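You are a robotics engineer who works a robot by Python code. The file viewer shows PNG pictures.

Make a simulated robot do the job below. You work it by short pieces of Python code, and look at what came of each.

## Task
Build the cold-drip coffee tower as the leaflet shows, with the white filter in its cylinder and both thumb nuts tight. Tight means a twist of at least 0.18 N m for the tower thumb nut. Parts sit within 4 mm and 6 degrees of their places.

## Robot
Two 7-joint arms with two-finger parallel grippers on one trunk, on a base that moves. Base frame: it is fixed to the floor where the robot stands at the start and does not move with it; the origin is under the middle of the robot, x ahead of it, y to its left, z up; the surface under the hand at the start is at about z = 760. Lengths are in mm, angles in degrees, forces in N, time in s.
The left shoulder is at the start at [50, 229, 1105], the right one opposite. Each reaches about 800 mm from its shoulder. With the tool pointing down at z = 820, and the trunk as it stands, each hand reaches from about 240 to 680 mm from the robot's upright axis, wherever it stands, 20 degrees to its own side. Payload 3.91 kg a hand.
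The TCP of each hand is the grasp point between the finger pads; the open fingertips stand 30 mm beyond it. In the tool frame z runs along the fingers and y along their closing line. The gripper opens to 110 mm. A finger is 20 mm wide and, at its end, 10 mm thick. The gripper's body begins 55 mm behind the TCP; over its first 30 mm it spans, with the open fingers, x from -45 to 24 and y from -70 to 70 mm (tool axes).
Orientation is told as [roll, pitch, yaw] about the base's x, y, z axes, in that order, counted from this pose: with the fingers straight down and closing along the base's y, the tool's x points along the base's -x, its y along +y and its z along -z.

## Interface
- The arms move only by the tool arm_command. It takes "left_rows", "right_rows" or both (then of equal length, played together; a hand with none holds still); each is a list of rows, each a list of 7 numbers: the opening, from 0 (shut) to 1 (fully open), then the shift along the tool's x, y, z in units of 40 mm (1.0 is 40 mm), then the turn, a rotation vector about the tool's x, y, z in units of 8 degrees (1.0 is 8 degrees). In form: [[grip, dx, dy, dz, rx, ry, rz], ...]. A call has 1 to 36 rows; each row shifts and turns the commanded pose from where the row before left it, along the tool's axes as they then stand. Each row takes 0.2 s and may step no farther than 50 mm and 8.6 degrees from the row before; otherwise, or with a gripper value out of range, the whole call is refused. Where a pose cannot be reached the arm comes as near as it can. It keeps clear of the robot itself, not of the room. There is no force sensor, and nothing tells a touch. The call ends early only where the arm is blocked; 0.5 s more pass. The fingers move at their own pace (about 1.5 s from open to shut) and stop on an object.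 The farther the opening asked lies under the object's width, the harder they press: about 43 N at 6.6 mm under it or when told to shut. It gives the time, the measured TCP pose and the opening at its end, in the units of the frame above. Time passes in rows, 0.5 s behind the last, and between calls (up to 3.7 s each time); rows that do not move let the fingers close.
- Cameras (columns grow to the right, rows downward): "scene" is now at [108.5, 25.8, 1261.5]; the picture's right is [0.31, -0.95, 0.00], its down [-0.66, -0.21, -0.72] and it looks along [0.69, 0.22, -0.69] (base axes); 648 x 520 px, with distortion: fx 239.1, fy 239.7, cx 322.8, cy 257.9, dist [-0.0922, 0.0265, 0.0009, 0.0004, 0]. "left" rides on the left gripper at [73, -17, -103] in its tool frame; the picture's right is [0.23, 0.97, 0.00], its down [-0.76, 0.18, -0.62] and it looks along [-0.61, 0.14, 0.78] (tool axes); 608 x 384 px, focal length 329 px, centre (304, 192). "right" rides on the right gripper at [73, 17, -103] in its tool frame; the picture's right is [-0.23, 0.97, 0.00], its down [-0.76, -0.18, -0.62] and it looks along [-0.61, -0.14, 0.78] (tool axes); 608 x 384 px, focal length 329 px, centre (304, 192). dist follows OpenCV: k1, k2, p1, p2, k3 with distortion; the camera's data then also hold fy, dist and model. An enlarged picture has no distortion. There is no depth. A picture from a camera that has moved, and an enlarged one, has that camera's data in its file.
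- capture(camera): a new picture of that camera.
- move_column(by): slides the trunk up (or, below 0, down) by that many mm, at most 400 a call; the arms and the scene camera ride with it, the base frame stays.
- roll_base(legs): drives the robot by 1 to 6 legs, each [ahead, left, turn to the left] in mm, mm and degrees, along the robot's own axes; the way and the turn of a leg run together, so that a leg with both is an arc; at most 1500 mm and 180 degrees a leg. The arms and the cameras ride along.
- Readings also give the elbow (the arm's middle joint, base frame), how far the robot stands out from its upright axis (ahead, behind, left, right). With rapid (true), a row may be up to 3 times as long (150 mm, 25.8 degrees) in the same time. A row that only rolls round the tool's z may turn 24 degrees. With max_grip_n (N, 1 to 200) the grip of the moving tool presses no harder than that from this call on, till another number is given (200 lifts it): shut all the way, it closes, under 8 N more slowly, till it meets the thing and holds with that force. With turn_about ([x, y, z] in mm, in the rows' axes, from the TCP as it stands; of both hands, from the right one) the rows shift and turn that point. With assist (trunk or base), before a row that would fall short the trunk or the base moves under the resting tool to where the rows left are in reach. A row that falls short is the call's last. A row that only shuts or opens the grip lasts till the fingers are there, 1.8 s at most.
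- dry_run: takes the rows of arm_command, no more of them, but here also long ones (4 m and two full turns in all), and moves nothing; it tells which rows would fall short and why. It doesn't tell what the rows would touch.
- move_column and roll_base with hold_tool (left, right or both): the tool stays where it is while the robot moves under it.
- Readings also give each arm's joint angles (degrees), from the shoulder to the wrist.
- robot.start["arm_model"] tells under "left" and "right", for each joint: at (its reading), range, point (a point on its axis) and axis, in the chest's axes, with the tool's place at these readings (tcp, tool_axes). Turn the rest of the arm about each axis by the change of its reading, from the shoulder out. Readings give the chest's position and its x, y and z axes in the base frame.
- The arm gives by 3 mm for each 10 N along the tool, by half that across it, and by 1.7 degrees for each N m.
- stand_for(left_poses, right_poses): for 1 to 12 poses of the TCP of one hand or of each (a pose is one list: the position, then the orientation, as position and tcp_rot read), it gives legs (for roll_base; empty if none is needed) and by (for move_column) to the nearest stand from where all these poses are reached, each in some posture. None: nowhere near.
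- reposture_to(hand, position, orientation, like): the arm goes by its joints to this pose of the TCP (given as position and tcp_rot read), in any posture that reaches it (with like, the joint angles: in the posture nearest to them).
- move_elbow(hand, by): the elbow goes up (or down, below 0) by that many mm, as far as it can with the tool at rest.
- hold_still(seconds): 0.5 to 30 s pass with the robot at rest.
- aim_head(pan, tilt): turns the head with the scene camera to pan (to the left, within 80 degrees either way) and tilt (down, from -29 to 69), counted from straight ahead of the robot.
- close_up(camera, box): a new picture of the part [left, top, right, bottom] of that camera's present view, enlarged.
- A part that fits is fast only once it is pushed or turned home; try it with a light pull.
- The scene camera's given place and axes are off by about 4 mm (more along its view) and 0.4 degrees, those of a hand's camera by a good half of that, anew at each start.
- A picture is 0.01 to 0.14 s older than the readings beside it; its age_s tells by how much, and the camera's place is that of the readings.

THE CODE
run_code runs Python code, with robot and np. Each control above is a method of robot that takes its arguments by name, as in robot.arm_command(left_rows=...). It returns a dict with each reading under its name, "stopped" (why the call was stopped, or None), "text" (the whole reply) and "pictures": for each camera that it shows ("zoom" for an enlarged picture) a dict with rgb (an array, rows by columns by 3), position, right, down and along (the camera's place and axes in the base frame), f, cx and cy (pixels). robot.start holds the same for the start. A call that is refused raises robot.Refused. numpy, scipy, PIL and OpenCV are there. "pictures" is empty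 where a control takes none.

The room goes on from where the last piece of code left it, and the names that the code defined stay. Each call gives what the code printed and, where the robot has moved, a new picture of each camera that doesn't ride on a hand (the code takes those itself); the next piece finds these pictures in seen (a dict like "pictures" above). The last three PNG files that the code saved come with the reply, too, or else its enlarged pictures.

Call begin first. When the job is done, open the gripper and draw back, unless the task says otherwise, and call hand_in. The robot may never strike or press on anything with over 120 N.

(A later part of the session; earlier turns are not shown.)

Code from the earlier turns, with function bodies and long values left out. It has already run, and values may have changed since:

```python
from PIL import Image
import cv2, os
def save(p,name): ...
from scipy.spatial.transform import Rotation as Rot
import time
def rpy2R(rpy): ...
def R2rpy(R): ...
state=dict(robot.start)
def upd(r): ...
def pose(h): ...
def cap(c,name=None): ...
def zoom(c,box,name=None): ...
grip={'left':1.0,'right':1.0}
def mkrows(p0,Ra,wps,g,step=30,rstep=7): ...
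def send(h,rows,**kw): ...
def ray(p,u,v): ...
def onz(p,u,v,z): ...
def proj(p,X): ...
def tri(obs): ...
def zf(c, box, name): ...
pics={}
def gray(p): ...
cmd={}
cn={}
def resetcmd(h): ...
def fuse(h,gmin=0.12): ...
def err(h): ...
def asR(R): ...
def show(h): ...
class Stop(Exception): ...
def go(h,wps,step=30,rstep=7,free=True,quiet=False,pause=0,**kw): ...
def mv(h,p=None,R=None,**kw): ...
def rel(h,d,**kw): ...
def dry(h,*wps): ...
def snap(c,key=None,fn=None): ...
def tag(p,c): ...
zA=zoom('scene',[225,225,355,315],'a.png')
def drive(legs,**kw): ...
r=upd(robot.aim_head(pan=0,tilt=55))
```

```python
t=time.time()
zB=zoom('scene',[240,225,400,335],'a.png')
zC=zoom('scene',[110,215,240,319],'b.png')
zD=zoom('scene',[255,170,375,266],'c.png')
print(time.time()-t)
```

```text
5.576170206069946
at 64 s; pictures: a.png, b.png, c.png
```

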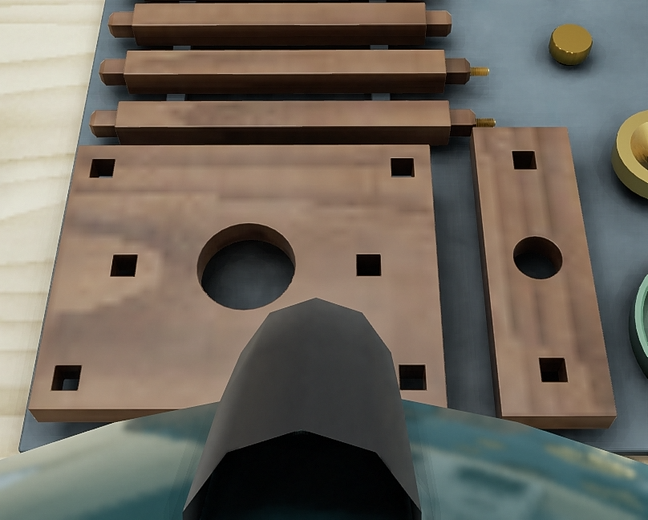

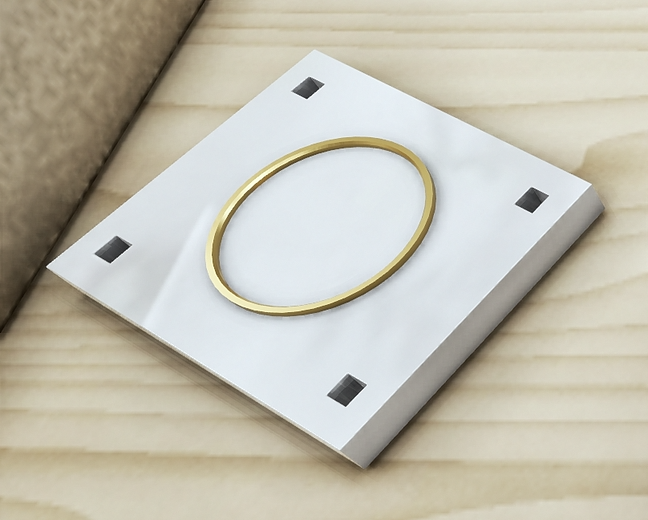

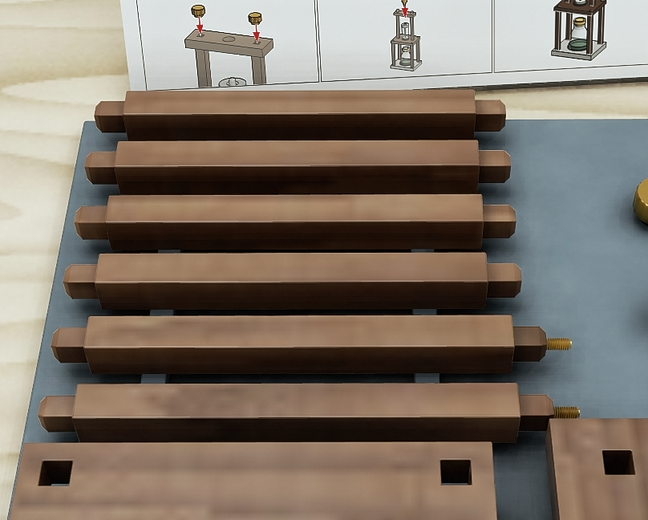

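```python
hA=[(152,153),(147,232),(65,314),(435,183),(377,258),(388,353),(562,194),(533,370)]
hB=[(102,168),(124,265),(66,378),(402,167),(369,265),(412,378),(524,160),(553,370)]
H=[]
for a,b in zip(hA,hB):
    X,e=tri([(zA,*a),(zB,*b)]); H.append(X); print(X,e,onz(zB,*b,790))
H=np.array(H)
for b in [(308,88),(531,200),(347,390),(113,249),(315,50),(592,184),(340,450),(47,266)]: print(onz(zC,*b,785))
print(zB['position'])
```

```text
[537.19 373.5  807.77] [0.34, 0.34] [548.35 380.96 790.  ]
[479.57 343.82 806.62] [0.35, 0.35] [487.79 349.68 790.  ]
[414.26 353.57 806.7 ] [0.57, 0.57] [419.88 360.   790.  ]
[564.73 207.1  807.67] [0.01, 0.01] [577.25 207.59 790.  ]
[499.61 216.48 807.62] [0.21, 0.21] [509.27 217.48 790.  ]
[440.53 186.84 808.46] [0.39, 0.39] [448.03 186.76 790.  ]
[587.68 138.21 798.45] [0.17, 0.17] [593.79 137.25 790.  ]
[459.83 117.75 799.16] [0.2, 0.2] [463.86 116.3  790.  ]
[595.17 663.49 785.  ]
[541.17 505.03 785.  ]
[423.38 544.1  785.  ]
[477.67 703.06 785.  ]
[623.26 675.36 785.  ]
[556.34 477.33 785.  ]
[395.15 531.83 785.  ]
[462.97 729.45 785.  ]
[ 254.7  194.6 1245.4]
at 64 s; pictures: none, as the robot has not moved
```

```python
def nrm(v): v=np.array(v,float); return v/np.linalg.norm(v)
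CAM={}
# nominal mounts from the first pictures
for h,p in(('left',pics['body']),('right',pics['r1'])):
    pp,R=(p['meas'][h] if 'meas' in p else p['tcp'][h])
    Rc=R.T@np.array([p['right'],p['down'],p['along']]).T
    print(h,R.T@(p['position']-pp)); print(np.round(Rc,4).tolist())
    U,S,Vt=np.linalg.svd(Rc); CAM[h]=[np.array([73,-17 if h=='left' else 17,-103.]),U@Vt]
def viewpose(h,P,rpy,dist,uv=(304,100)):
    R=asR(rpy); t,Rc=CAM[h]
    d=Rc@nrm([(uv[0]-304)/328.8,(uv[1]-192)/328.8,1])
    return np.array(P,float)-R@(t+dist*d),R
def ok(h,*wps):
    w=[]; p,R=cmd[h]
    for a,b in wps:
        p=p if a is None else np.array(a,float); R=R if b is None else asR(b); w.append((p,R))
    rows=mkrows(cmd[h][0],cmd[h][1],w,grip[h],100,20)
    r=robot.dry_run(**{h+'_rows':rows}); 
    good='every row is in reach' in r['text']
    if not good: print(r['text'][:400])
    return good
Pc=np.array([490,280,807.])
calL=[]
for i,(rpy,dist) in enumerate([([0,0,0],300),([0,20,30],270),([0,-15,50],300),([20,20,0],330),([-15,0,-20],270),([0,25,-45],300),([0,-20,-60],300),([0,10,-90],260),([0,20,-120],300),([10,-10,-140],300),([0,20,-170],280),([-20,10,-100],330),([20,10,-70],260),([0,-30,-30],320),([0,15,0],240)]):
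    p,R=viewpose('left',Pc,rpy,dist)
    if not ok('left',(p,R)): print('skip',i); continue
    mv('left',p,R,pause=2)
    calL.append(snap('left'))
def sheet(ps,name,n=4,sc=0.5):
    ims=[cv2.resize(p['rgb'] if isinstance(p,dict) else p,None,fx=sc,fy=sc,interpolation=cv2.INTER_AREA) for p in ps]
    while len(ims)%n: ims.append(np.zeros_like(ims[0]))
    Image.fromarray(np.vstack([np.hstack(ims[i:i+n]) for i in range(0,len(ims),n)])).save(name)
sheet(calL,'a.png')
```

```text
left [  73.6   -16.74 -101.62]
[[0.2296, -0.7621, -0.6054], [0.9733, 0.1792, 0.1434], [-0.0008, -0.6222, 0.783]]
right [  74.69   15.13 -102.26]
[[-0.2263, -0.7614, -0.6076], [0.9741, -0.1782, -0.1394], [-0.0022, -0.6233, 0.7819]]
left hand would fall short: row 4 (row 4: joint 1, 2 at its end (1 is at the shoulder); short by 44.0 mm and 1.0 degrees; another posture of the arm reaches the last pose; with assist the robot looks for a place from which the rows are in reach)
skip 0
left hand would fall short: row 4 (row 4: joint 1, 2 at its end (1 is at the shoulder); short by 53.0 mm and 5.0 degrees; another posture of the arm reaches the last pose; with assist the robot looks for a place from which the rows are in reach)
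skip 1
left hand would fall short: row 3, 4 (row 3: joint 1, 2 at its end (1 is at the shoulder); short by 26.0 mm and 3.0 degrees; another posture of the arm reaches the last pose; with assist the robot looks for a place from which the rows are in reach)
skip 2
left hand would fall short: row 3, 4 (row 3: joint 1, 2 at its end (1 is at the shoulder); short by 80.0 mm and 6.0 degrees; another posture of the arm reaches the last pose; with assist the robot looks for a place from which the rows are in reach)
skip 3
left cmd [473.3 318.8 949.7] [-15.   0. -20.] err [0.2 0.5 0.8] [-0.  -0.1 -0.1] gap 109.8 q [-51, 147, 52, 123, 126, -53, 37] t 66.2
left hand would fall short: row 1, 2, 3 (row 1: joint 1, 2 at its end (1 is at the shoulder); short by 14.0 mm and 6.0 degrees; another posture of the arm reaches the last pose; with assist the robot looks for a place from which the rows are in reach)
skip 5
left cmd [432.8 359.2 956.2] [  0. -20. -60.] err [-0.7  1.7  0.3] [-0.2 -0.   0.1] gap 109.8 q [-43, 128, 48, 142, 102, -48, 10] t 68.2
left hand would fall short: row 2, 3 (row 2: joint 1, 2 at its end (1 is at the shoulder); short by 7.0 mm and 3.0 degrees; another posture of the arm reaches the last pose; with assist the robot looks for a place from which the rows are in reach)
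skip 7
left hand would fall short: row 3, 4 (row 3: joint 1, 2 at its end (1 is at the shoulder); short by 26.0 mm and 17.0 degrees; another posture of the arm reaches the last pose; with assist the robot looks for a place from which the rows are in reach)
skip 8
left cmd [517.2 355.  966.5] [  10.  -10. -140.] err [ 0.1 -0.8  0.4] [ 0.1 -0.  -0.3] gap 109.8 q [-58, 139, 61, 116, 118, -63, -86] t 71.0
left hand would fall short: row 3 (row 3: joint 1, 2 at its end (1 is at the shoulder); short by 30.0 mm and 14.0 degrees; another posture of the arm reaches the last pose; with assist the robot looks for a place from which the rows are in reach)
skip 10
left hand would fall short: row 1, 2, 3 (row 1: joint 1, 2 at its end (1 is at the shoulder); short by 3.0 mm and 2.0 degrees; another posture of the arm reaches the last pose; with assist the robot looks for a place from which the rows are in reach)
skip 11
left hand would fall short: row 3, 4 (row 3: joint 1, 2 at its end (1 is at the shoulder); short by 31.0 mm and 18.0 degrees; another posture of the arm reaches the last pose; with assist the robot looks for a place from which the rows are in reach)
skip 12
left hand would fall short: row 4, 5, 6 (row 4: joint 4 at its end (1 is at the shoulder); short by 19.0 mm and 12.0 degrees; the last pose is in reach with the trunk moved by -200.0 mm; with assist the robot looks for a place from which the rows are in reach)
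skip 13
left hand would fall short: row 4, 5, 6, 7, 8 (row 4: joint 1, 2 at its end (1 is at the shoulder); short by 12.0 mm and 18.0 degrees; another posture of the arm reaches the last pose; with assist the robot looks for a place from which the rows are in reach)
skip 14
at 71 s; pictures: scene, a.png
```

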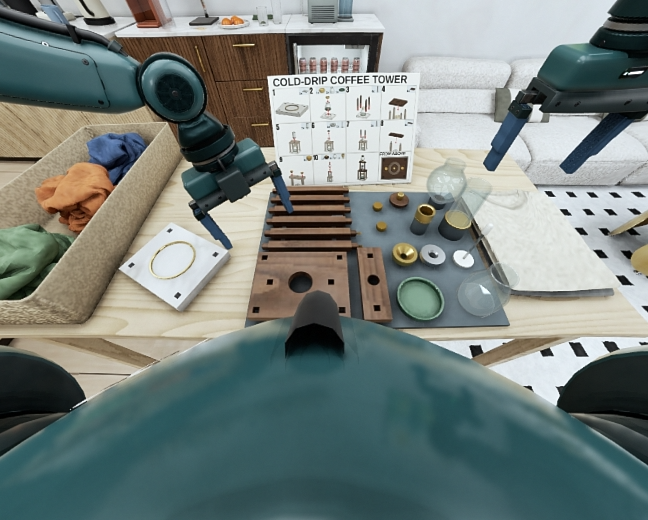

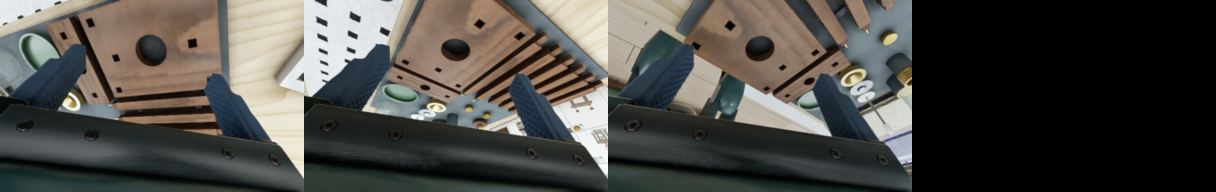

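```python
from scipy.optimize import least_squares
AM=robot.start['arm_model']
def rotm(ax,a):
    x,y,z=ax; c=np.cos(a); s=np.sin(a); C=1-c
    return np.array([[c+x*x*C,x*y*C-z*s,x*z*C+y*s],[y*x*C+z*s,c+y*y*C,y*z*C-x*s],[z*x*C-y*s,z*y*C+x*s,c+z*z*C]])
def chest(): return np.array(state['chest position'],float), np.array(state['chest axes'],float).T
def fk(h,q,ch=None,full=False):
    m=AM[h]; cp,cR=ch or chest(); R=cR.copy(); t=cp.copy(); pts=[]; axs=[]
    for i in range(7):
        a=nrm(m['axis'][i]); pt=np.array(m['point'][i]); pts.append(R@pt+t); axs.append(R@a)
        Ri=rotm(a,np.radians(q[i]-m['at'][i])); t=t+R@(pt-Ri@pt); R=R@Ri
    p=R@np.array(m['tcp'])+t; Rt=R@np.array(m['tool_axes']).T
    return (p,Rt,np.array(pts),np.array(axs)) if full else (p,Rt)
for h in('left','right'):
    p,R=fk(h,state[h+'_joint angles']); print(p-pose(h)[0],R2rpy(R),state[h+'_tcp_rot'])
LIM=np.array(AM['left']['range'])
def ik(h,p,R,q0,ch=None,it=60,center=0.3):
    q=np.array(q0,float); mid=LIM.mean(1); half=(LIM[:,1]-LIM[:,0])/2
    for k in range(it):
        pp,RR,pts,axs=fk(h,q,ch,True)
        e=np.r_[(p-pp)/300,Rot.from_matrix(R@RR.T).as_rotvec()]
        J=np.vstack([np.cross(axs,pp-pts).T/300,axs.T])
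        Ji=J.T@np.linalg.inv(J@J.T+1e-4*np.eye(6))
        s=(q-mid)/half
        dq=Ji@e
        if k<it-8: dq+=(np.eye(7)-Ji@J)@(-center*s**5)
        n=np.abs(dq).max()
        if n>0.3: dq*=0.3/n
        q=np.clip(q+np.degrees(dq),LIM[:,0],LIM[:,1])
    pp,RR=fk(h,q,ch)
    e=np.linalg.norm(p-pp)+5*np.degrees(np.linalg.norm(Rot.from_matrix(R@RR.T).as_rotvec()))
    return q,e
def margin(q): return np.minimum(q-LIM[:,0],LIM[:,1]-q).min()
rng=np.random.default_rng(0)
def ikall(h,p,R,n=16,ch=None):
    out=[]; R=asR(R); p=np.array(p,float)
    for i in range(n):
        q,e=ik(h,p,R,LIM[:,0]+(LIM[:,1]-LIM[:,0])*rng.uniform(.1,.9,7),ch)
        if e<2 and not any(np.abs(q-o).max()<15 for o in out): out.append(q)
    out.sort(key=lambda q:-margin(q))
    for q in out: print(q.round(0),'margin',margin(q).round(0),'elbow',fk(h,q,ch,True)[2][3].round(0))
    return out
ikall('left',[470,330,1000],[0,0,0],30);print()
ikall('left',[470,330,1000],[0,0,-80],30);print()
ikall('right',[470,150,1000],[0,0,20],30);
```

```text
[ 0.6   0.06 -0.02] [   9.96   -9.99 -140.29] [9.9, -9.9, -140.3]
[ 0.04 -0.61  0.08] [0.22 0.18 9.09] [0.2, 0.3, 9.1]
[110.  36. -93. 123. 108. -88.  77.] margin 21.0 elbow [ 382.  618. 1192.]
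[ 113.   36.  -97.  123.  -71.   86. -104.] margin 21.0 elbow [ 379.  616. 1204.]

[111.  36. -94. 123. 108. -88.  -4.] margin 21.0 elbow [ 381.  617. 1196.]
[ 130.   32. -115.  123.  -62.   72.  170.] margin 2.0 elbow [ 353.  594. 1275.]

[112.  33. -93. 126. 110. -86.  82.] margin 18.0 elbow [ 513. -147. 1205.]
[114.  32. -96. 126. -69.  84. -99.] margin 18.0 elbow [ 510. -147. 1213.]
at 71 s; pictures: none, as the robot has not moved
```

```python
mv('left',[560,520,1100],[0,0,-60])
def repost(h,p,R,like=None):
    R=asR(R)
    kw={} if like is None else dict(like=[float(x) for x in like])
    r=upd(robot.reposture_to(hand=h,position=[float(x) for x in p],orientation=[float(x) for x in R2rpy(R)],**kw))
    cmd[h]=[np.array(p,float),R.copy()]; cn[h]=3
    show(h); return r
q,e=ik('left',np.array([560,480,1100.]),rpy2R([0,0,-60]),[110,36,-93,123,108,-88,17]); print(q,e)
r=repost('left',[560,480,1100],[0,0,-60],q); print(r['text'])
```

```text
left cmd [ 560.  520. 1100.] [  0.   0. -60.] err [ 1.9 -0.5 -1.6] [0.2 0.1 0.1] gap 109.8 q [-36, 138, 46, 93, 126, -88, -34] t 73.9
[ 121.7    46.88  -99.5    95.4   112.83 -101.71  -20.12] 4.4433304528197977e-13
left cmd [ 560.  480. 1100.] [  0.   0. -60.] err [ 0.2  0.3 -0.5] [-0.2 -0.  -0.3] gap 109.8 q [127, 46, -107, 95, 116, -98, -22] t 79.7
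time_s: 79.7
left_position: [560.2, 480.3, 1099.5]
left_tcp_rot: [-0.1, -0.2, -60.3]
left_finger_gap: 109.8
left_joint angles: [127.3, 46.1, -107.1, 95.4, 116.2, -98.0, -22.0]
left_elbow: [318.6, 646.0, 1236.8]
right_position: [597.4, -53.6, 1079.5]
right_tcp_rot: [0.2, 0.3, 9.1]
right_finger_gap: 110.3
right_joint angles: [142.0, 58.6, -124.3, 107.0, -62.6, 94.7, -138.5]
right_elbow: [397.8, -274.4, 1237.8]
trunk travel left (down, up): [-325.0, 178.0]
robot x, y, heading: [151.1, 179.3, 9.3]
stands out: [519.0, 295.0, 509.0, 557.0]
chest position: [153.8, 177.5, 1104.5]
chest axes: [[0.9872, 0.1595, 0.0002], [-0.1595, 0.9872, 0.0], [-0.0002, -0.0001, 1.0]]
head pan, tilt: [0.0, 55.1]
at 80 s; pictures: scene
```

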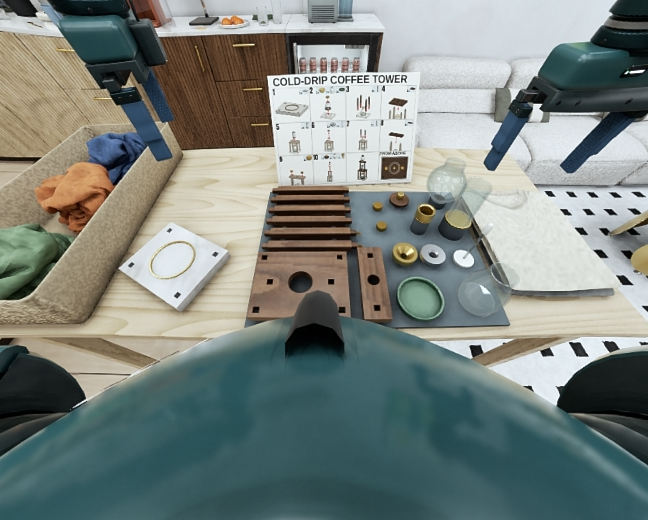

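```python
for i,(rpy,dist) in enumerate([([0,0,0],300),([0,20,30],270),([0,0,60],300),([15,20,0],330),([0,25,-45],300),([0,10,-90],260),([0,20,-120],300),([0,20,-170],280),([0,0,-190],330),([-20,10,-100],330),([20,10,-70],260),([0,-20,-40],330),([0,15,0],240)]):
    p,R=viewpose('left',Pc,rpy,dist)
    if not ok('left',(p,R)): print('skip',i); continue
    mv('left',p,R,pause=2)
    calL.append(snap('left'))
sheet(calL,'a.png')
```

```text
left cmd [449.7 270.1 980.5] [0. 0. 0.] err [-0.6 -1.2 -2.1] [0.2 0.2 0.2] gap 109.8 q [128, 20, -113, 124, 118, -66, 81] t 82.0
left cmd [513.2 285.1 953.9] [ 0. 20. 30.] err [2.2 1.3 0.6] [-0.2  0.1  0.3] gap 109.8 q [116, 23, -117, 102, 133, -72, 84] t 83.8
left cmd [478.5 240.1 980.5] [ 0.  0. 60.] err [-0.8 -0.4  0.8] [ 0.1 -0.   0.1] gap 109.8 q [136, 10, -121, 115, 129, -58, 132] t 85.6
left cmd [ 506.8  215.7 1004.1] [15. 20.  0.] err [-1.3 -0.2  0.4] [-0.1  0.1 -0.2] gap 109.8 q [118, -1, -109, 85, 133, -97, 64] t 88.1
left cmd [509.  246.9 981.3] [  0.  25. -45.] err [ 0.3  0.9 -1.3] [-0.1 -0.  -0.3] gap 109.8 q [112, 4, -106, 90, 123, -100, 26] t 89.8
left cmd [483.7 281.1 945.9] [  0.  10. -90.] err [-0.1  0.2 -0. ] [-0.2 -0.4  0.1] gap 109.8 q [108, 19, -102, 116, 102, -87, -5] t 91.7
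left cmd [470.7 266.4 983.8] [   0.   20. -120.] err [ 1.4 -0.4  0.8] [ 0.1  0.  -0.3] gap 109.8 q [114, 12, -99, 119, 101, -94, -26] t 93.2
left cmd [466.7 284.2 963.9] [   0.   20. -170.] err [0.7 0.6 0.1] [ 0.2 -0.1 -0.1] gap 109.8 q [112, 25, -100, 134, 85, -83, -70] t 95.4
left cmd [ 543.   283.5 1008.1] [  0.   0. 170.] err [-0.3 -0.3  1.1] [ 0.   0.1 -0.1] gap 109.8 q [108, 23, -93, 104, 107, -90, -120] t 97.1
left cmd [ 549.   287.1 1006.3] [ -20.   10. -100.] err [-0.1 -0.2 -0.3] [ 0.1 -0.   0.2] gap 109.8 q [115, 10, -108, 85, 125, -100, -39] t 100.6
left cmd [439.5 264.7 935.7] [ 20.  10. -70.] err [-0.1  0.8 -1.4] [-0.2 -0.2  0.2] gap 109.8 q [129, 4, -115, 129, 99, -71, 34] t 102.9
left hand would fall short: row 2, 3 (row 2: joint 4 at its end (1 is at the shoulder); short by 9.0 mm and 3.0 degrees; the last pose is in reach with the trunk moved by -100.0 mm; with assist the robot looks for a place from which the rows are in reach)
skip 11
left cmd [503.6 275.4 925.7] [ 0. 15.  0.] err [ 0.3 -0.5 -0. ] [-0.1  0.2  0.2] gap 109.8 q [118, 14, -122, 103, 129, -70, 60] t 105.6
at 106 s; pictures: scene, a.png
```

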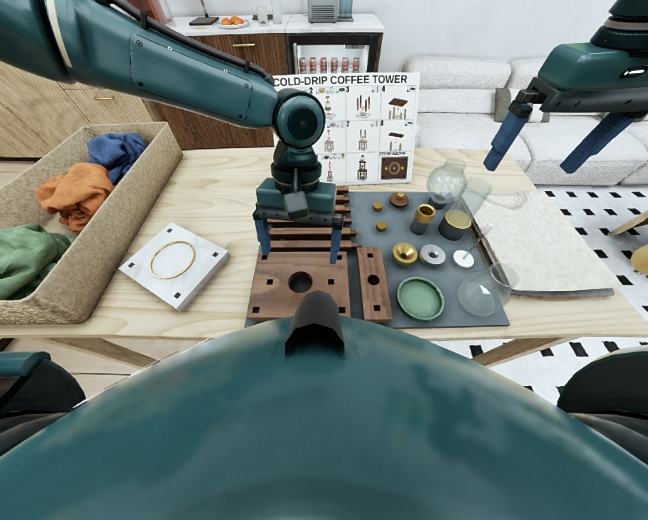

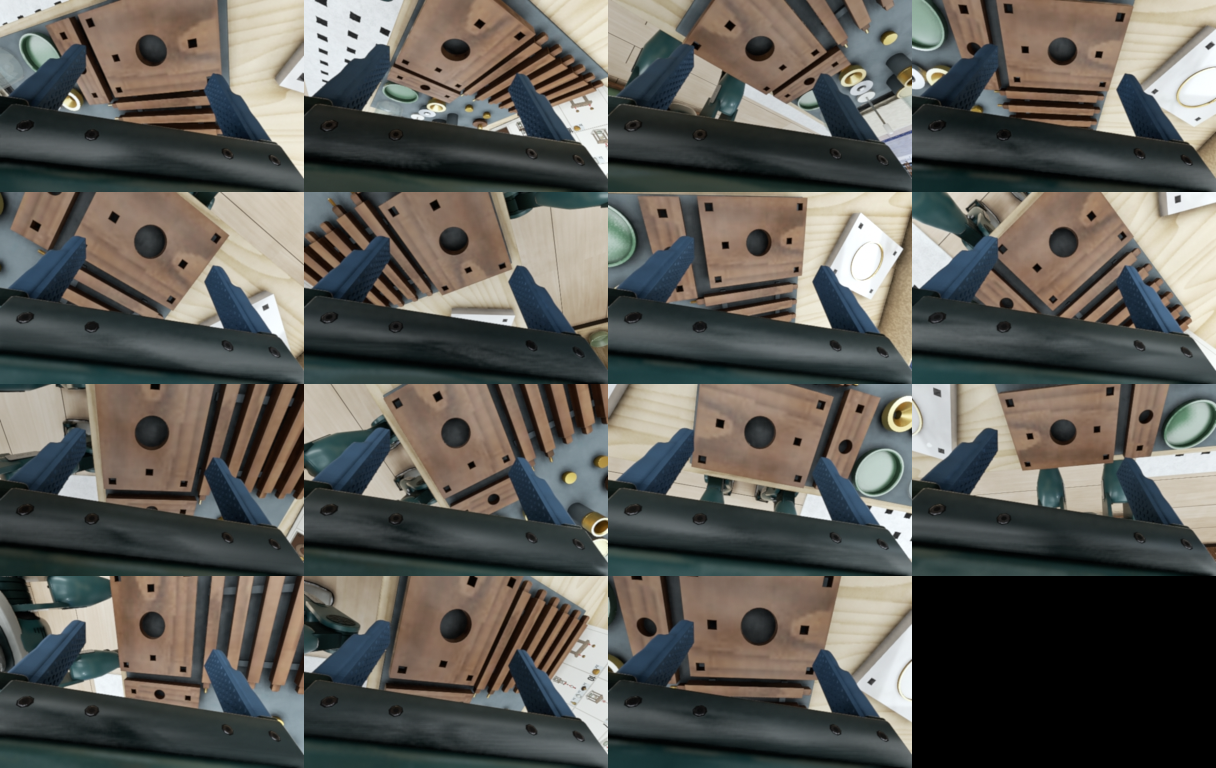

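```python
mv('left',[480,560,1080],[0,0,0])
Pc2=np.array([505,215,807.])
calR=[]
mv('right',[520,100,1060],[0,0,0])
for i,(rpy,dist) in enumerate([([0,0,0],300),([0,20,-30],280),([0,0,-60],300),([-15,20,0],330),([0,25,45],300),([0,10,70],260),([15,0,20],300),([0,20,-90],300),([0,0,-130],300),([0,15,-170],280),([0,0,-210],330),([10,10,-240],300),([0,-15,-180],320),([20,0,-100],320),([0,15,0],250)]):
    p,R=viewpose('right',Pc2,rpy,dist)
    if not ok('right',(p,R)): print('skip',i); continue
    mv('right',p,R,pause=2)
    calR.append(snap('right'))
sheet(calR,'a.png')
```

```text
left cmd [ 480.  560. 1080.] [0. 0. 0.] err [0.3 0.8 1.9] [ 0.  -0.2  0.2] gap 109.8 q [144, 65, -124, 110, 115, -99, 31] t 108.3
right cmd [ 520.  100. 1060.] [0. 0. 0.] err [-0.9 -1.1 -1.5] [0.2 0.  0.1] gap 110.3 q [140, 38, -117, 119, -53, 79, -103] t 110.1
right cmd [464.  223.9 980.3] [0. 0. 0.] err [ 2.3 -2.1 -0.5] [0.1 0.  0.1] gap 110.3 q [131, 12, -115, 117, -56, 62, -84] t 111.9
right cmd [527.3 210.4 964. ] [  0.  20. -30.] err [-0.2 -0.8  0.6] [-0.1  0.   0. ] gap 110.3 q [121, 21, -120, 104, -43, 63, -80] t 113.5
right cmd [492.2 254.9 980.3] [  0.   0. -60.] err [ 1.2  1.2 -1.6] [-0.2 -0.2 -0.1] gap 110.3 q [139, 1, -125, 107, -42, 55, -37] t 115.3
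right cmd [ 521.2  278.1 1004.5] [-15.  20.   0.] err [-1.   1.4 -0.5] [-0.2 -0.   0.2] gap 110.3 q [116, -4, -112, 75, -42, 96, -105] t 117.7
right cmd [524.3 246.8 981.4] [-0. 25. 45.] err [ 1.4 -0.   0.5] [ 0.2 -0.1 -0.1] gap 110.3 q [110, 3, -106, 82, -52, 98, -142] t 119.4
right cmd [499.3 215.3 945.9] [ 0. 10. 70.] err [ 0.1  1.3 -0.3] [-0.1 -0.3  0.2] gap 110.3 q [112, 13, -106, 107, -68, 82, -153] t 120.9
right cmd [478.9 166.9 976.7] [15.  0. 20.] err [-0.  -1.1  1.7] [ 0.1 -0.1  0.1] gap 110.3 q [117, 38, -106, 127, -68, 64, -108] t 123.1
right cmd [513.9 194.2 983.9] [  0.  20. -90.] err [0.5 0.1 0.3] [-0.1 -0.1 -0.2] gap 110.3 q [131, 30, -122, 123, -62, 46, -5] t 127.0
right cmd [538.1 240.7 980.3] [   0.    0. -130.] err [0.9 0.  0.2] [ 0.1 -0.1 -0.1] gap 110.3 q [134, 6, -126, 102, -47, 60, 29] t 128.9
right cmd [498.5 206.6 965.2] [   0.   15. -170.] err [ 2.7 -1.5  0.7] [ 0.1  0.1 -0.3] gap 110.3 q [150, 1, -133, 124, -58, 38, 88] t 130.8
right cmd [ 544.6  178.9 1007.9] [  0.   0. 150.] err [-0.3  0.7  0.1] [-0.2 -0.1 -0. ] gap 110.3 q [141, 15, -130, 109, -45, 61, 103] t 132.9
right cmd [528.7 216.6 983.7] [ 10.  10. 120.] err [-1.3  0.6 -0.1] [ 0.  0. -0.] gap 110.3 q [138, -3, -132, 98, -36, 69, 133] t 134.5
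right cmd [601.5 204.4 979.6] [   0.  -15. -180.] err [ 0.4  0.7 -0.6] [ 0.1 -0.  -0.2] gap 110.3 q [118, 14, -120, 83, -45, 80, 63] t 137.0
right cmd [458.7 272.5 990.8] [  20.    0. -100.] err [ 0.5 -0.8  0.2] [ 0.2 -0.1  0.2] gap 110.3 q [131, -1, -106, 114, -74, 72, 37] t 140.1
right cmd [516.7 219.6 935.6] [ 0. 15.  0.] err [ 0.9 -0.2  1.4] [-0.1  0.2  0.2] gap 110.3 q [102, 19, -101, 101, -65, 82, -94] t 143.8
at 144 s; pictures: scene, a.png
```

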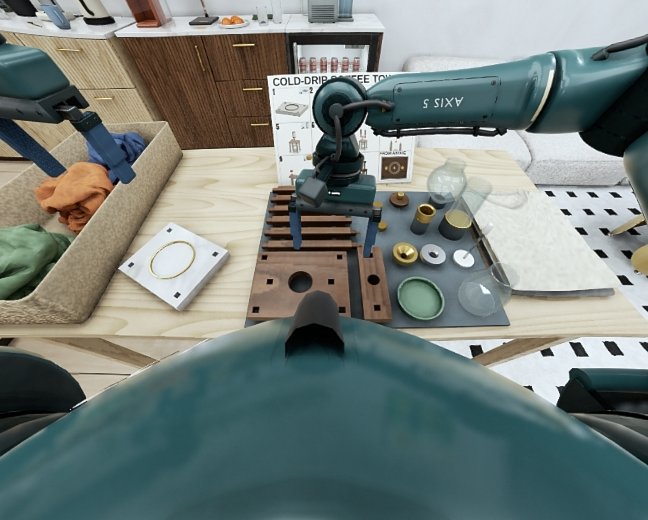

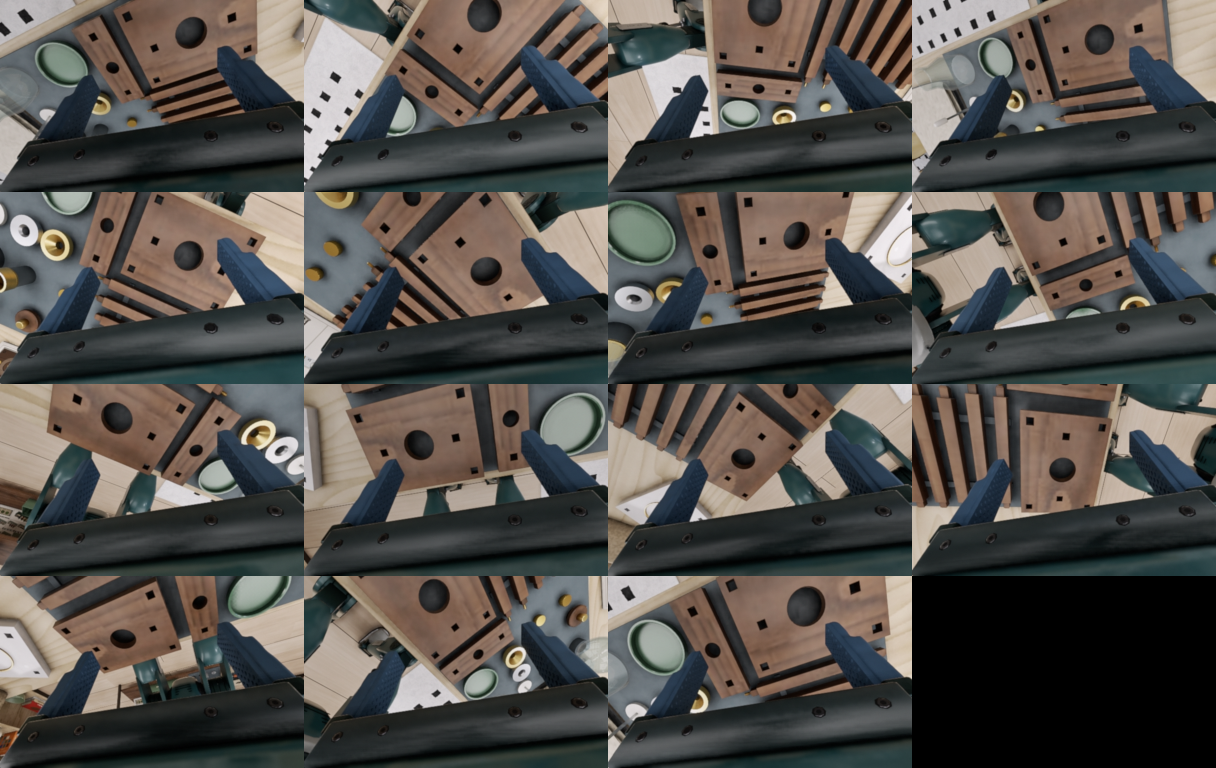

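```python
mv('right',[560,-60,1080],[0,0,10])
def camR(p): 
    M=np.array([p['right'],p['down'],p['along']]).T; U,S,Vt=np.linalg.svd(M); return U@Vt
for h,cal in(('left',calL),('right',calR)):
    ts=np.array([p['meas'][h][1].T@(p['position']-p['meas'][h][0]) for p in cal])
    Rs=Rot.from_matrix([p['meas'][h][1].T@camR(p) for p in cal]); Rm=Rs.mean()
    print(h,ts.mean(0),ts.std(0),np.degrees((Rs*Rm.inv()).as_rotvec()).std(0))
    CAM[h]=[ts.mean(0),Rm.as_matrix()]
    d=np.array([fk(h,p['q'][h])[0]-p['meas'][h][0] for p in cal]); print('fk',d.mean(0),d.std(0))
    d=np.array([p['cmd'][h][0]-p['meas'][h][0] for p in cal]); print('cmd',d.mean(0),d.std(0))
    d=np.array([p['cmd'][h][0]-fk(h,p['q'][h])[0] for p in cal]); print('cmd-fk',d.mean(0),d.std(0))
    d=np.degrees([Rot.from_matrix(fk(h,p['q'][h])[1]@p['meas'][h][1].T).as_rotvec() for p in cal]); print('fkR',d.mean(0),d.std(0))
    d=np.degrees([Rot.from_matrix(fk(h,p['q'][h])[1]@(camR(p)@Rm.as_matrix().T).T).as_rotvec() for p in cal]); print('fkR-cam',d.mean(0),d.std(0))
CAM0={h:[CAM[h][0].copy(),CAM[h][1].copy()] for h in CAM}
def Rz(a): return rotm([0,0,1],np.radians(a))
def Rx(a): return rotm([1,0,0],np.radians(a))
def Ry(a): return rotm([0,1,0],np.radians(a))
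def darkblob(p,X,side=13,yaw=9.3,ch=0,up=4):
    sq=np.array([X+Rz(yaw)@np.array([a,b,0])*side/2 for a,b in[(-1,-1),(1,-1),(1,1),(-1,1)]])
    uv=proj(p,sq); c=proj(p,X); A=cv2.contourArea(uv.astype(np.float32)); r=int(np.abs(uv-c).max()*1.3+6)
    h_,w_=p['rgb'].shape[:2]
    u0,v0=int(c[0])-r,int(c[1])-r; u1,v1=u0+2*r,v0+2*r
    if c[0]<8 or c[1]<8 or c[0]>w_-8 or c[1]>h_-8: return None
    u0=max(u0,0);v0=max(v0,0)
    im=p['rgb'][v0:v1,u0:u1,ch].astype(np.float32); im=cv2.resize(im,None,fx=up,fy=up,interpolation=cv2.INTER_CUBIC)
    lo=np.percentile(im,4); hi=np.percentile(im,65)
    if hi-lo<40: return None
    m=(im<(lo+hi)/2).astype(np.uint8)
    n,lab,st,cen=cv2.connectedComponentsWithStats(m)
    best=None
    for i in range(1,n):
        x,y,w,hh,a=st[i]
        if x==0 or y==0 or x+w==m.shape[1] or y+hh==m.shape[0]: continue
        a=a/up/up
        if not 0.65<a/A<1.35: continue
        cc=np.array([u0+(cen[i][0]+.5)/up,v0+(cen[i][1]+.5)/up])   # pixel centre at +0.5
        if best is None or np.linalg.norm(cc-c)<np.linalg.norm(best[0]-c): best=(cc,a/A)
    return best
obs=[]
for k,p in enumerate(calL+calR):
    s=''
    for j,X in enumerate(H):
        b=darkblob(p,X)
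        if b: obs.append((k,j,*b[0])); s+=' %d:%s %.2f'%(j,(b[0]-proj(p,X)).round(0),b[1])
    print(k,s)
```

```text
right cmd [ 560.  -60. 1080.] [ 0.  0. 10.] err [ 0.8 -0.4  1. ] [-0.   0.2 -0.1] gap 110.3 q [121, 68, -94, 115, -68, 108, -130] t 146.5
left [  72.66  -16.71 -102.22] [1.44 1.06 1.3 ] [0.08 0.08 0.07]
fk [-0.01  0.26  0.54] [0.64 0.52 1.06]
cmd [-0.08 -0.09  0.01] [0.7  0.6  0.71]
cmd-fk [-0.06 -0.35 -0.53] [0.46 0.46 0.61]
fkR [ 0.02 -0.   -0.04] [0.1  0.07 0.06]
fkR-cam [ 0.   -0.02 -0.03] [0.06 0.09 0.07]
right [  72.98   16.54 -103.49] [1.07 0.84 0.62] [0.08 0.07 0.06]
fk [-0.22  0.44  0.59] [0.49 0.54 0.76]
cmd [-0.44 -0.   -0.14] [0.87 0.82 0.67]
cmd-fk [-0.22 -0.45 -0.73] [0.77 0.52 0.59]
fkR [-0.04  0.02 -0.02] [0.07 0.05 0.11]
fkR-cam [-0.    0.02 -0.01] [0.07 0.05 0.08]
0  1:[-5.  4.] 0.85 3:[-4.  4.] 0.77 4:[-4.  4.] 0.81 5:[-4.  5.] 0.83 6:[-3.  3.] 0.79 7:[-3.  4.] 0.80
1  0:[-2.  3.] 0.80 1:[-3.  4.] 0.81 3:[-2.  2.] 0.72 4:[-1.  2.] 0.81 5:[-1.  2.] 0.79 7:[-1.  2.] 0.69
2  1:[ 1. -1.] 0.85 3:[ 2. -1.] 0.78 4:[ 1. -1.] 0.80 5:[ 2. -1.] 0.89 6:[ 1. -1.] 0.78 7:[ 1. -1.] 0.74
3  0:[-2.  4.] 0.75 1:[-2.  3.] 0.81 2:[-2.  4.] 0.88 3:[-3.  3.] 0.74 4:[-3.  3.] 0.81 5:[-3.  4.] 0.87 7:[-3.  3.] 0.84
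4  0:[-4.  2.] 0.86 1:[-4.  1.] 0.84 2:[-4.  2.] 0.89 4:[-5.  1.] 0.88 6:[-5.  1.] 0.87
5  0:[-4.  1.] 0.82 1:[-4.  0.] 0.79 2:[-3.  1.] 0.79 3:[-7. -2.] 0.88 4:[-6. -1.] 0.86
6  0:[-3.  4.] 0.77 1:[-3.  4.] 0.78 2:[-2.  4.] 0.77 3:[-4.  4.] 0.86 4:[-3.  4.] 0.81 5:[-4.  6.] 0.88 7:[-5.  6.] 0.87
7  0:[-1.  4.] 0.87 1:[-1.  4.] 0.84 3:[-2.  5.] 0.85 4:[-1.  4.] 0.81
8  3:[1. 3.] 0.80 4:[1. 3.] 0.82 5:[2. 3.] 0.84
9  1:[ 2. -2.] 0.85 2:[ 1. -2.] 0.93 3:[ 2. -1.] 0.84 4:[ 2. -1.] 0.81 5:[ 3. -1.] 0.88
10  1:[-0. -5.] 0.87 2:[-1. -4.] 0.92 3:[ 3. -5.] 0.88 4:[ 1. -5.] 0.84 5:[ 2. -5.] 0.87 6:[ 2. -5.] 0.85
11  0:[-2. -8.] 0.92 1:[-2. -5.] 0.83 2:[-2. -4.] 0.83 3:[ 1. -7.] 0.91 4:[-0. -6.] 0.83 5:[ 0. -5.] 0.77 7:[ 1. -6.] 0.80
12  1:[0. 2.] 0.84 3:[1. 3.] 0.80 4:[1. 2.] 0.77 5:[1. 3.] 0.78 6:[2. 3.] 0.78 7:[2. 2.] 0.76
13  0:[2. 4.] 0.80 3:[2. 3.] 0.77 4:[3. 3.] 0.80 5:[4. 4.] 0.84
14  1:[-2.  3.] 0.88 3:[-5.  4.] 0.86 4:[-5.  3.] 0.88
15  0:[1. 6.] 0.78 1:[1. 7.] 0.84 3:[1. 5.] 0.77 4:[2. 6.] 0.80 5:[2. 8.] 0.87 6:[1. 4.] 0.78 7:[3. 7.] 0.82
16  3:[2. 5.] 0.88 4:[3. 5.] 0.84 5:[3. 6.] 0.92 6:[2. 4.] 0.81 7:[3. 5.] 0.82
17  3:[4. 5.] 0.80 4:[5. 5.] 0.82 5:[6. 5.] 0.84 6:[4. 4.] 0.77 7:[5. 4.] 0.77
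18  1:[3. 3.] 0.87 3:[2. 3.] 0.82 4:[2. 3.] 0.81 5:[3. 4.] 0.87 6:[2. 2.] 0.77 7:[3. 3.] 0.79
19  2:[1. 4.] 0.89 3:[-1.  4.] 0.88 4:[-1.  4.] 0.85 5:[-1.  5.] 0.92 6:[-1.  4.] 0.83
20  1:[1. 4.] 0.80 3:[-1.  3.] 0.85 4:[-0.  4.] 0.85 5:[-1.  4.] 0.92 6:[-1.  3.] 0.84
21  1:[3. 4.] 0.79 3:[1. 4.] 0.75 4:[2. 4.] 0.82 5:[1. 6.] 0.87 6:[1. 4.] 0.78 7:[1. 6.] 0.85
22  3:[4. 3.] 0.86 4:[3. 2.] 0.83 5:[4. 2.] 0.90 6:[4. 3.] 0.83 7:[4. 2.] 0.81
23  1:[3. 1.] 0.86 2:[2. 1.] 0.84 3:[4. 1.] 0.88 4:[3. 0.] 0.83 5:[4. 0.] 0.79 6:[ 4. -0.] 0.85 7:[ 4. -0.] 0.80
24  0:[ 1. -1.] 0.81 1:[1. 1.] 0.83 3:[ 3. -0.] 0.89 4:[2. 0.] 0.84 5:[ 2. -0.] 0.86 7:[ 3. -1.] 0.84
25  1:[-1.  1.] 0.78 2:[-1.  0.] 0.89 3:[-1. -1.] 0.85 4:[-1. -1.] 0.80 5:[-1. -1.] 0.85 7:[-1. -2.] 0.82
26  0:[-0.  2.] 0.75 1:[1. 2.] 0.78 3:[0. 1.] 0.86 4:[0. 1.] 0.83 5:[0. 0.] 0.87
27  0:[1. 1.] 0.83 1:[2. 2.] 0.76 2:[1. 2.] 0.78 3:[3. 1.] 0.84 4:[2. 1.] 0.79 5:[2. 0.] 0.82 7:[ 2. -0.] 0.77
28  3:[5. 3.] 0.78 4:[5. 2.] 0.80 5:[5. 1.] 0.83 6:[4. 2.] 0.78 7:[4. 1.] 0.75
29  0:[5. 6.] 0.84 1:[5. 5.] 0.90 3:[2. 5.] 0.86 4:[3. 5.] 0.88 5:[4. 7.] 0.92 6:[2. 4.] 0.81 7:[4. 6.] 0.85
at 146 s; pictures: scene
```

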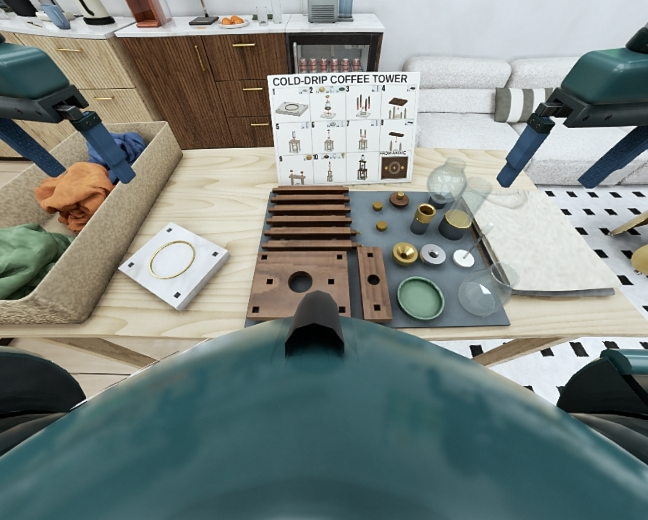

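```python
FKB={'left':np.array([0,0.3,0.5]),'right':np.array([-0.1,0.4,0.6])}
def tag(p,c):
    p['meas']={h:pose(h) for h in('left','right')}; p['cmd']={h:(cmd[h][0].copy(),cmd[h][1].copy()) for h in cmd}; p['cam']=c
    p['q']={h:list(state[h+'_joint angles']) for h in cmd}; p['chest']=chest(); p['gap']={h:state[h+'_finger_gap'] for h in cmd}
    p['raw']=(np.array(p['position']),camR(p))
def meanR(Rs,w): return Rot.from_matrix(Rs).mean(weights=w).as_matrix()
def best(h,p=None):
    if p is None:
        f,fR=fk(h,state[h+'_joint angles']); m,mR=pose(h)
        return (2.5*(f-FKB[h])+m)/3.5, meanR([fR,mR],[1,1])
    f,fR=fk(h,p['q'][h],p.get('chest')); m,mR=p['meas'][h]
    if p['cam']!=h: return (2.5*(f-FKB[h])+m)/3.5, meanR([fR,mR],[1,1])
    cp,cR=p.get('raw') or (p['position'],camR(p))
    R=meanR([fR,mR,cR@CAM0[h][1].T],[1,1,1]); c=cp-R@CAM0[h][0]
    return (2.5*(f-FKB[h])+m+c)/4.5,R
allc=calL+calR
TP=[best(p['cam'],p) for p in allc]
ob=np.array(obs); K=ob[:,0].astype(int); Jx=ob[:,1].astype(int)
def res(x,fitf=False):
    m=x[:12].reshape(2,6); P=x[12:36].reshape(8,3); f=328.8+x[36]; c=x[37:39]; d=x[39:].reshape(-1,6)
    out=np.zeros((len(ob),2))
    for k,p in enumerate(allc):
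        h=p['cam']; mm=m[0 if h=='left' else 1]
        R=Rot.from_rotvec(np.radians(d[k,3:])).as_matrix()@TP[k][1]; t=TP[k][0]+d[k,:3]
        Rc=R@Rot.from_rotvec(np.radians(mm[3:])).as_matrix()@CAM0[h][1]; tc=t+R@(CAM0[h][0]+mm[:3])
        i=K==k; Y=(P[Jx[i]]-tc)@Rc
        out[i]=Y[:,:2]/Y[:,2:]*f+np.array([304,192])+c-ob[i,2:]
    return np.r_[out.ravel()/0.2,(d[:,:3]/0.4).ravel(),(d[:,3:]/0.05).ravel(),(m[:,:3]/2.5).ravel(),(m[:,3:]/0.3).ravel(),x[36]/0.05,c/0.05]
x0=np.r_[np.zeros(12),H.ravel(),0,0,0,np.zeros(6*len(allc))]
sol=least_squares(res,x0,loss='soft_l1',f_scale=2)
x=sol.x; r=res(x); n=len(ob)*2
print('px rms',np.sqrt(np.mean((r[:n]*0.2)**2)),np.abs(r[:n]*.2).max())
cov=np.linalg.inv(sol.jac.T@sol.jac); sd=np.sqrt(np.diag(cov))
print(x[:12].reshape(2,6)); print(sd[:12].reshape(2,6)); P=x[12:36].reshape(8,3); print(P); print(sd[12:15]); print(x[39:].reshape(-1,6).std(0))
for a,b in[(0,3),(2,5),(0,2),(3,5),(1,4),(6,7)]: print(a,b,np.linalg.norm(P[a]-P[b]),np.degrees(np.arctan2(*(P[a]-P[b])[[1,0]])))
```

```text
px rms 0.05661570484516437 0.26378988686508364
[[-1.52  1.16  2.55 -0.13  0.14  0.01]
 [ 0.13 -0.59  2.87  0.07  0.17  0.14]]
[[0.37 0.29 0.66 0.05 0.05 0.09]
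 [0.36 0.28 0.67 0.04 0.05 0.09]]
[[540.12 372.67 808.59]
 [481.98 342.9  808.48]
 [417.63 352.94 808.57]
 [566.65 206.69 808.64]
 [502.14 216.71 808.54]
 [444.12 187.13 808.62]
 [589.64 138.41 798.43]
 [463.22 118.2  798.51]]
[0.24 0.3  0.37]
[0.24 0.2  0.26 0.01 0.01 0.02]
0 3 168.0785904329874 99.08089022491598
2 5 167.91740342009084 99.07728018504717
0 2 124.07395780119674 9.147906524520407
3 5 124.08445277113296 9.073471951884526
1 4 127.79002370719562 99.07649802939206
6 7 128.0173470846133 9.08210700641344
at 146 s; pictures: none, as the robot has not moved
```

```python
for i,h in enumerate(('left','right')):
    mm=x[:12].reshape(2,6)[i]
    CAM[h]=[CAM0[h][0]+mm[:3],Rot.from_rotvec(np.radians(mm[3:])).as_matrix()@CAM0[h][1]]
H=P.copy()
SC=[np.zeros(3),np.eye(3)]
def setcam(p,t,R):
    p['position']=np.array(t); p['right'],p['down'],p['along']=R.T
def fix(p):
    h=p['cam']
    if h=='scene':
        t,R=p['raw']; setcam(p,t+R@SC[0],R@SC[1]); return p
    t,R=best(h,p); p['tool']=(t,R); setcam(p,t+R@CAM[h][0],R@CAM[h][1]); return p
def snap(c,key=None,fn=None):
    p=robot.capture(camera=c)['pictures'][c]; tag(p,c); fix(p)
    if key: pics[key]=p
    if fn: save(p,fn)
    return p
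def zoom(c,box,fn=None,key=None):
    p=robot.close_up(camera=c,box=[int(round(b)) for b in box])['pictures']['zoom']; tag(p,c); fix(p)
    if key: pics[key]=p
    if fn: save(p,fn)
    return p
def handcam(h):
    t,R=best(h); p=dict(f=328.8,cx=304,cy=192); setcam(p,t+R@CAM[h][0],R@CAM[h][1]); return p
def zat(c,X,mag=3,fn=None,key=None):
    p=snap('scene') if c=='scene' else handcam(c)
    W,Hh=(648,520) if c=='scene' else (608,384)
    u,v=proj(p,X); w=W/mag/2; hh=Hh/mag/2
    u=np.clip(u,w,W-w); v=np.clip(v,hh,Hh-hh)
    return zoom(c,[u-w,v-hh,u+w,v+hh],fn,key)
for p in allc:
    p['raw']=(np.array(p['position']),camR(p)); p['chest']=chest(); fix(p)
import pickle
pickle.dump(dict(CAM=CAM,CAM0=CAM0,H=H),open('cal.pkl','wb'))
P1=np.array([600,-30,790.])
p,R=viewpose('right',P1,[0,20,10],340); print(p)
mv('right',p,R,pause=2)
snap('right','sA','a.png')
zat('right',[530,-40,780],2,'b.png','sA1')
zat('right',[690,-10,790],2,'c.png','sA2');
```

```text
[ 618.31  -11.83 1008.81]
right cmd [ 618.3  -11.8 1008.8] [ 0. 20. 10.] err [-1.7  0.5  0.4] [0. 0. 0.] gap 110.3 q [109, 49, -101, 92, -64, 107, -136] t 147.9
at 148 s; pictures: scene, a.png, b.png, c.png
```

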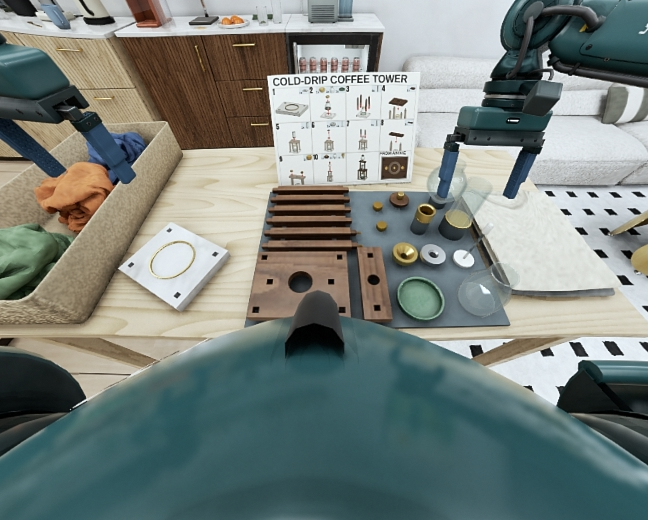

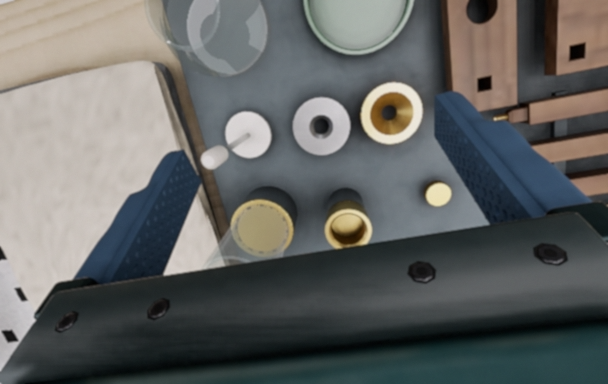

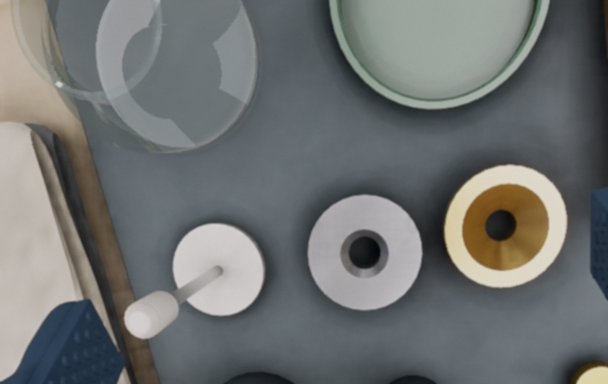

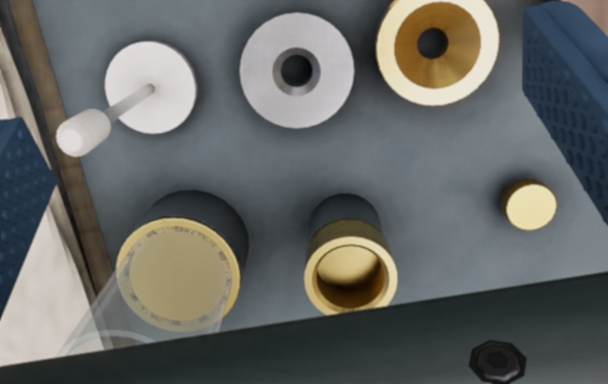

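```python
p,R=viewpose('right',[510,-40,790],[0,20,10],340); mv('right',p,R,pause=2)
snap('right','sB')
zat('right',[510,-40,780],2,'a.png','sB1')
mv('right',[520,-250,1100],[0,0,10])
mv('left',[560,400,1030],[0,0,-80])
W=([590,230,910],[0,-42,-85])
if ok('left',W):
    mv('left',*W,pause=2)
    p=snap('left','sC'); Image.fromarray(p['rgb'][::-1,::-1]).save('b.png')
```

```text
right cmd [ 528.3  -21.8 1008.8] [ 0. 20. 10.] err [ 0.5 -0.6  0.3] [ 0.  -0.2 -0.1] gap 110.3 q [112, 60, -100, 115, -60, 105, -124] t 149.3
right cmd [ 520. -250. 1100.] [ 0.  0. 10.] err [  5.1  68.3 -25.5] [-1.1  6.   0. ] gap 110.3 q [170, 82, -144, 113, -68, 115, -150] t 151.2
LARGE ERR [  5.1  68.3 -25.5] [-1.06  6.01  0.  ]
time_s: 151.2
left_position: [479.8, 560.4, 1081.0]
left_tcp_rot: [0.1, -0.2, 0.2]
left_finger_gap: 109.8
left_joint angles: [144.5, 64.4, -123.8, 109.3, 115.5, -98.9, 31.2]
left_elbow: [220.1, 696.8, 1219.0]
right_position: [525.1, -181.7, 1074.5]
right_tcp_rot: [0.0, 6.1, 10.0]
right_finger_gap: 110.3
right_joint angles: [169.6, 81.7, -143.9, 112.6, -68.5, 115.3, -150.4]
right_elbow: [314.3, -337.1, 1152.3]
right hand out of reach, approached as far as the arm can: row 7 (row 7: joint 1, 6 at its end (1 is at the shoulder); short by 20.0 mm and 1.0 degrees)
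right joints allow a turn about the tool's z of: [320.0, -20.0]
trunk travel left (down, up): [-325.0, 178.0]
robot x, y, heading: [151.2, 179.3, 9.3]
stands out: [431.0, 295.0, 572.0, 598.0]
chest position: [154.4, 178.5, 1102.6]
chest axes: [[0.9872, 0.1595, 0.0001], [-0.1595, 0.9872, -0.0001], [-0.0001, 0.0001, 1.0]]
head pan, tilt: [0.0, 55.1]
Traceback (most recent call last):
  File "code26", line 5, in <module>
    mv('right',[520,-250,1100],[0,0,10])
    ~~^^^^^^^^^^^^^^^^^^^^^^^^^^^^^^^^^^
  File "code13", line 35, in mv
    def mv(h,p=None,R=None,**kw): return go(h,[(p,R)],**kw)
                                         ~~^^^^^^^^^^^^^^^^
  File "code13", line 32, in go
    print('LARGE ERR',e,er); print(r['text']); raise Stop('err')
                                               ^^^^^^^^^^^^^^^^^
Stop: err
at 151 s; pictures: scene, a.png
```

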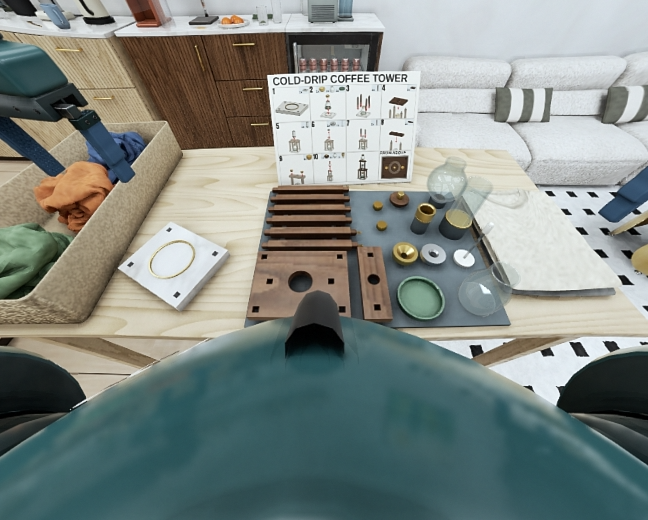

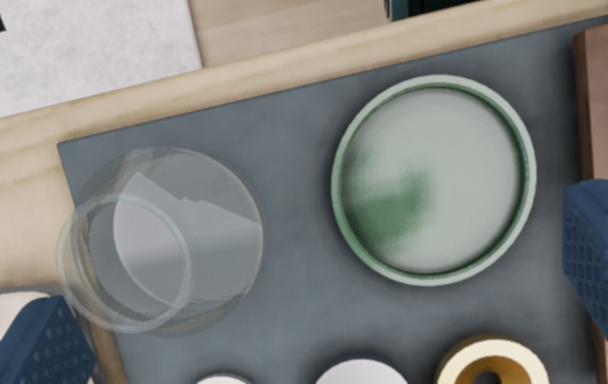

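```python
def resetcmd(h):
    p,R=best(h); cmd[h]=[p.copy(),R.copy()]; cn[h]=1
def fuse(h,gmin=0.12):
    p,R=best(h); cn[h]+=1; g=max(1/cn[h],gmin)
    cmd[h][0]=cmd[h][0]+g*(p-cmd[h][0])
    cmd[h][1]=Rot.from_rotvec(g*Rot.from_matrix(R@cmd[h][1].T).as_rotvec()).as_matrix()@cmd[h][1]
def err(h):
    p,R=best(h)
    return p-cmd[h][0], np.degrees(Rot.from_matrix(R@cmd[h][1].T).as_rotvec())
def go(h,wps,step=30,rstep=7,free=True,quiet=False,pause=1,check=True,**kw):
    w=[]; p,R=cmd[h]
    for a,b in wps:
        p=p if a is None else np.array(a,float); R=R if b is None else asR(b); w.append((p,R))
    big=max(np.linalg.norm(a-cmd[h][0]) for a,b in w)>25 or max(np.degrees(np.linalg.norm(Rot.from_matrix(b@cmd[h][1].T).as_rotvec())) for a,b in w)>8
    if check and big and not ok(h,*w): raise Stop('dry run')
    rows=mkrows(cmd[h][0],cmd[h][1],w,grip[h],step,rstep)+[[grip[h],0,0,0,0,0,0]]*pause
    for i in range(0,len(rows),36):
        r=upd(robot.arm_command(**{h+'_rows':rows[i:i+36]},**kw))
        if r.get('stopped') or 'out of reach' in r['text']:
            cmd[h]=[p.copy(),R.copy()]; show(h); print(r['text']); resetcmd(h); raise Stop(r['stopped'])
    cmd[h]=[p.copy(),R.copy()]
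    e,er=err(h)
    if not quiet: show(h)
    if free:
        if np.linalg.norm(e)>6 or np.linalg.norm(er)>2:
            print('LARGE ERR',e,er); print(r['text']); raise Stop('err')
        fuse(h)
    return r
resetcmd('right')
mv('right',[600,-180,1060],[0,0,0],free=False)
```

```text
right cmd [ 600. -180. 1060.] [0. 0. 0.] err [-1.5  0.8  0.2] [-0.3 -0.3  0.2] gap 110.3 q [147, 76, -129, 103, -74, 104, -146] t 152.5
at 152 s; pictures: scene
```

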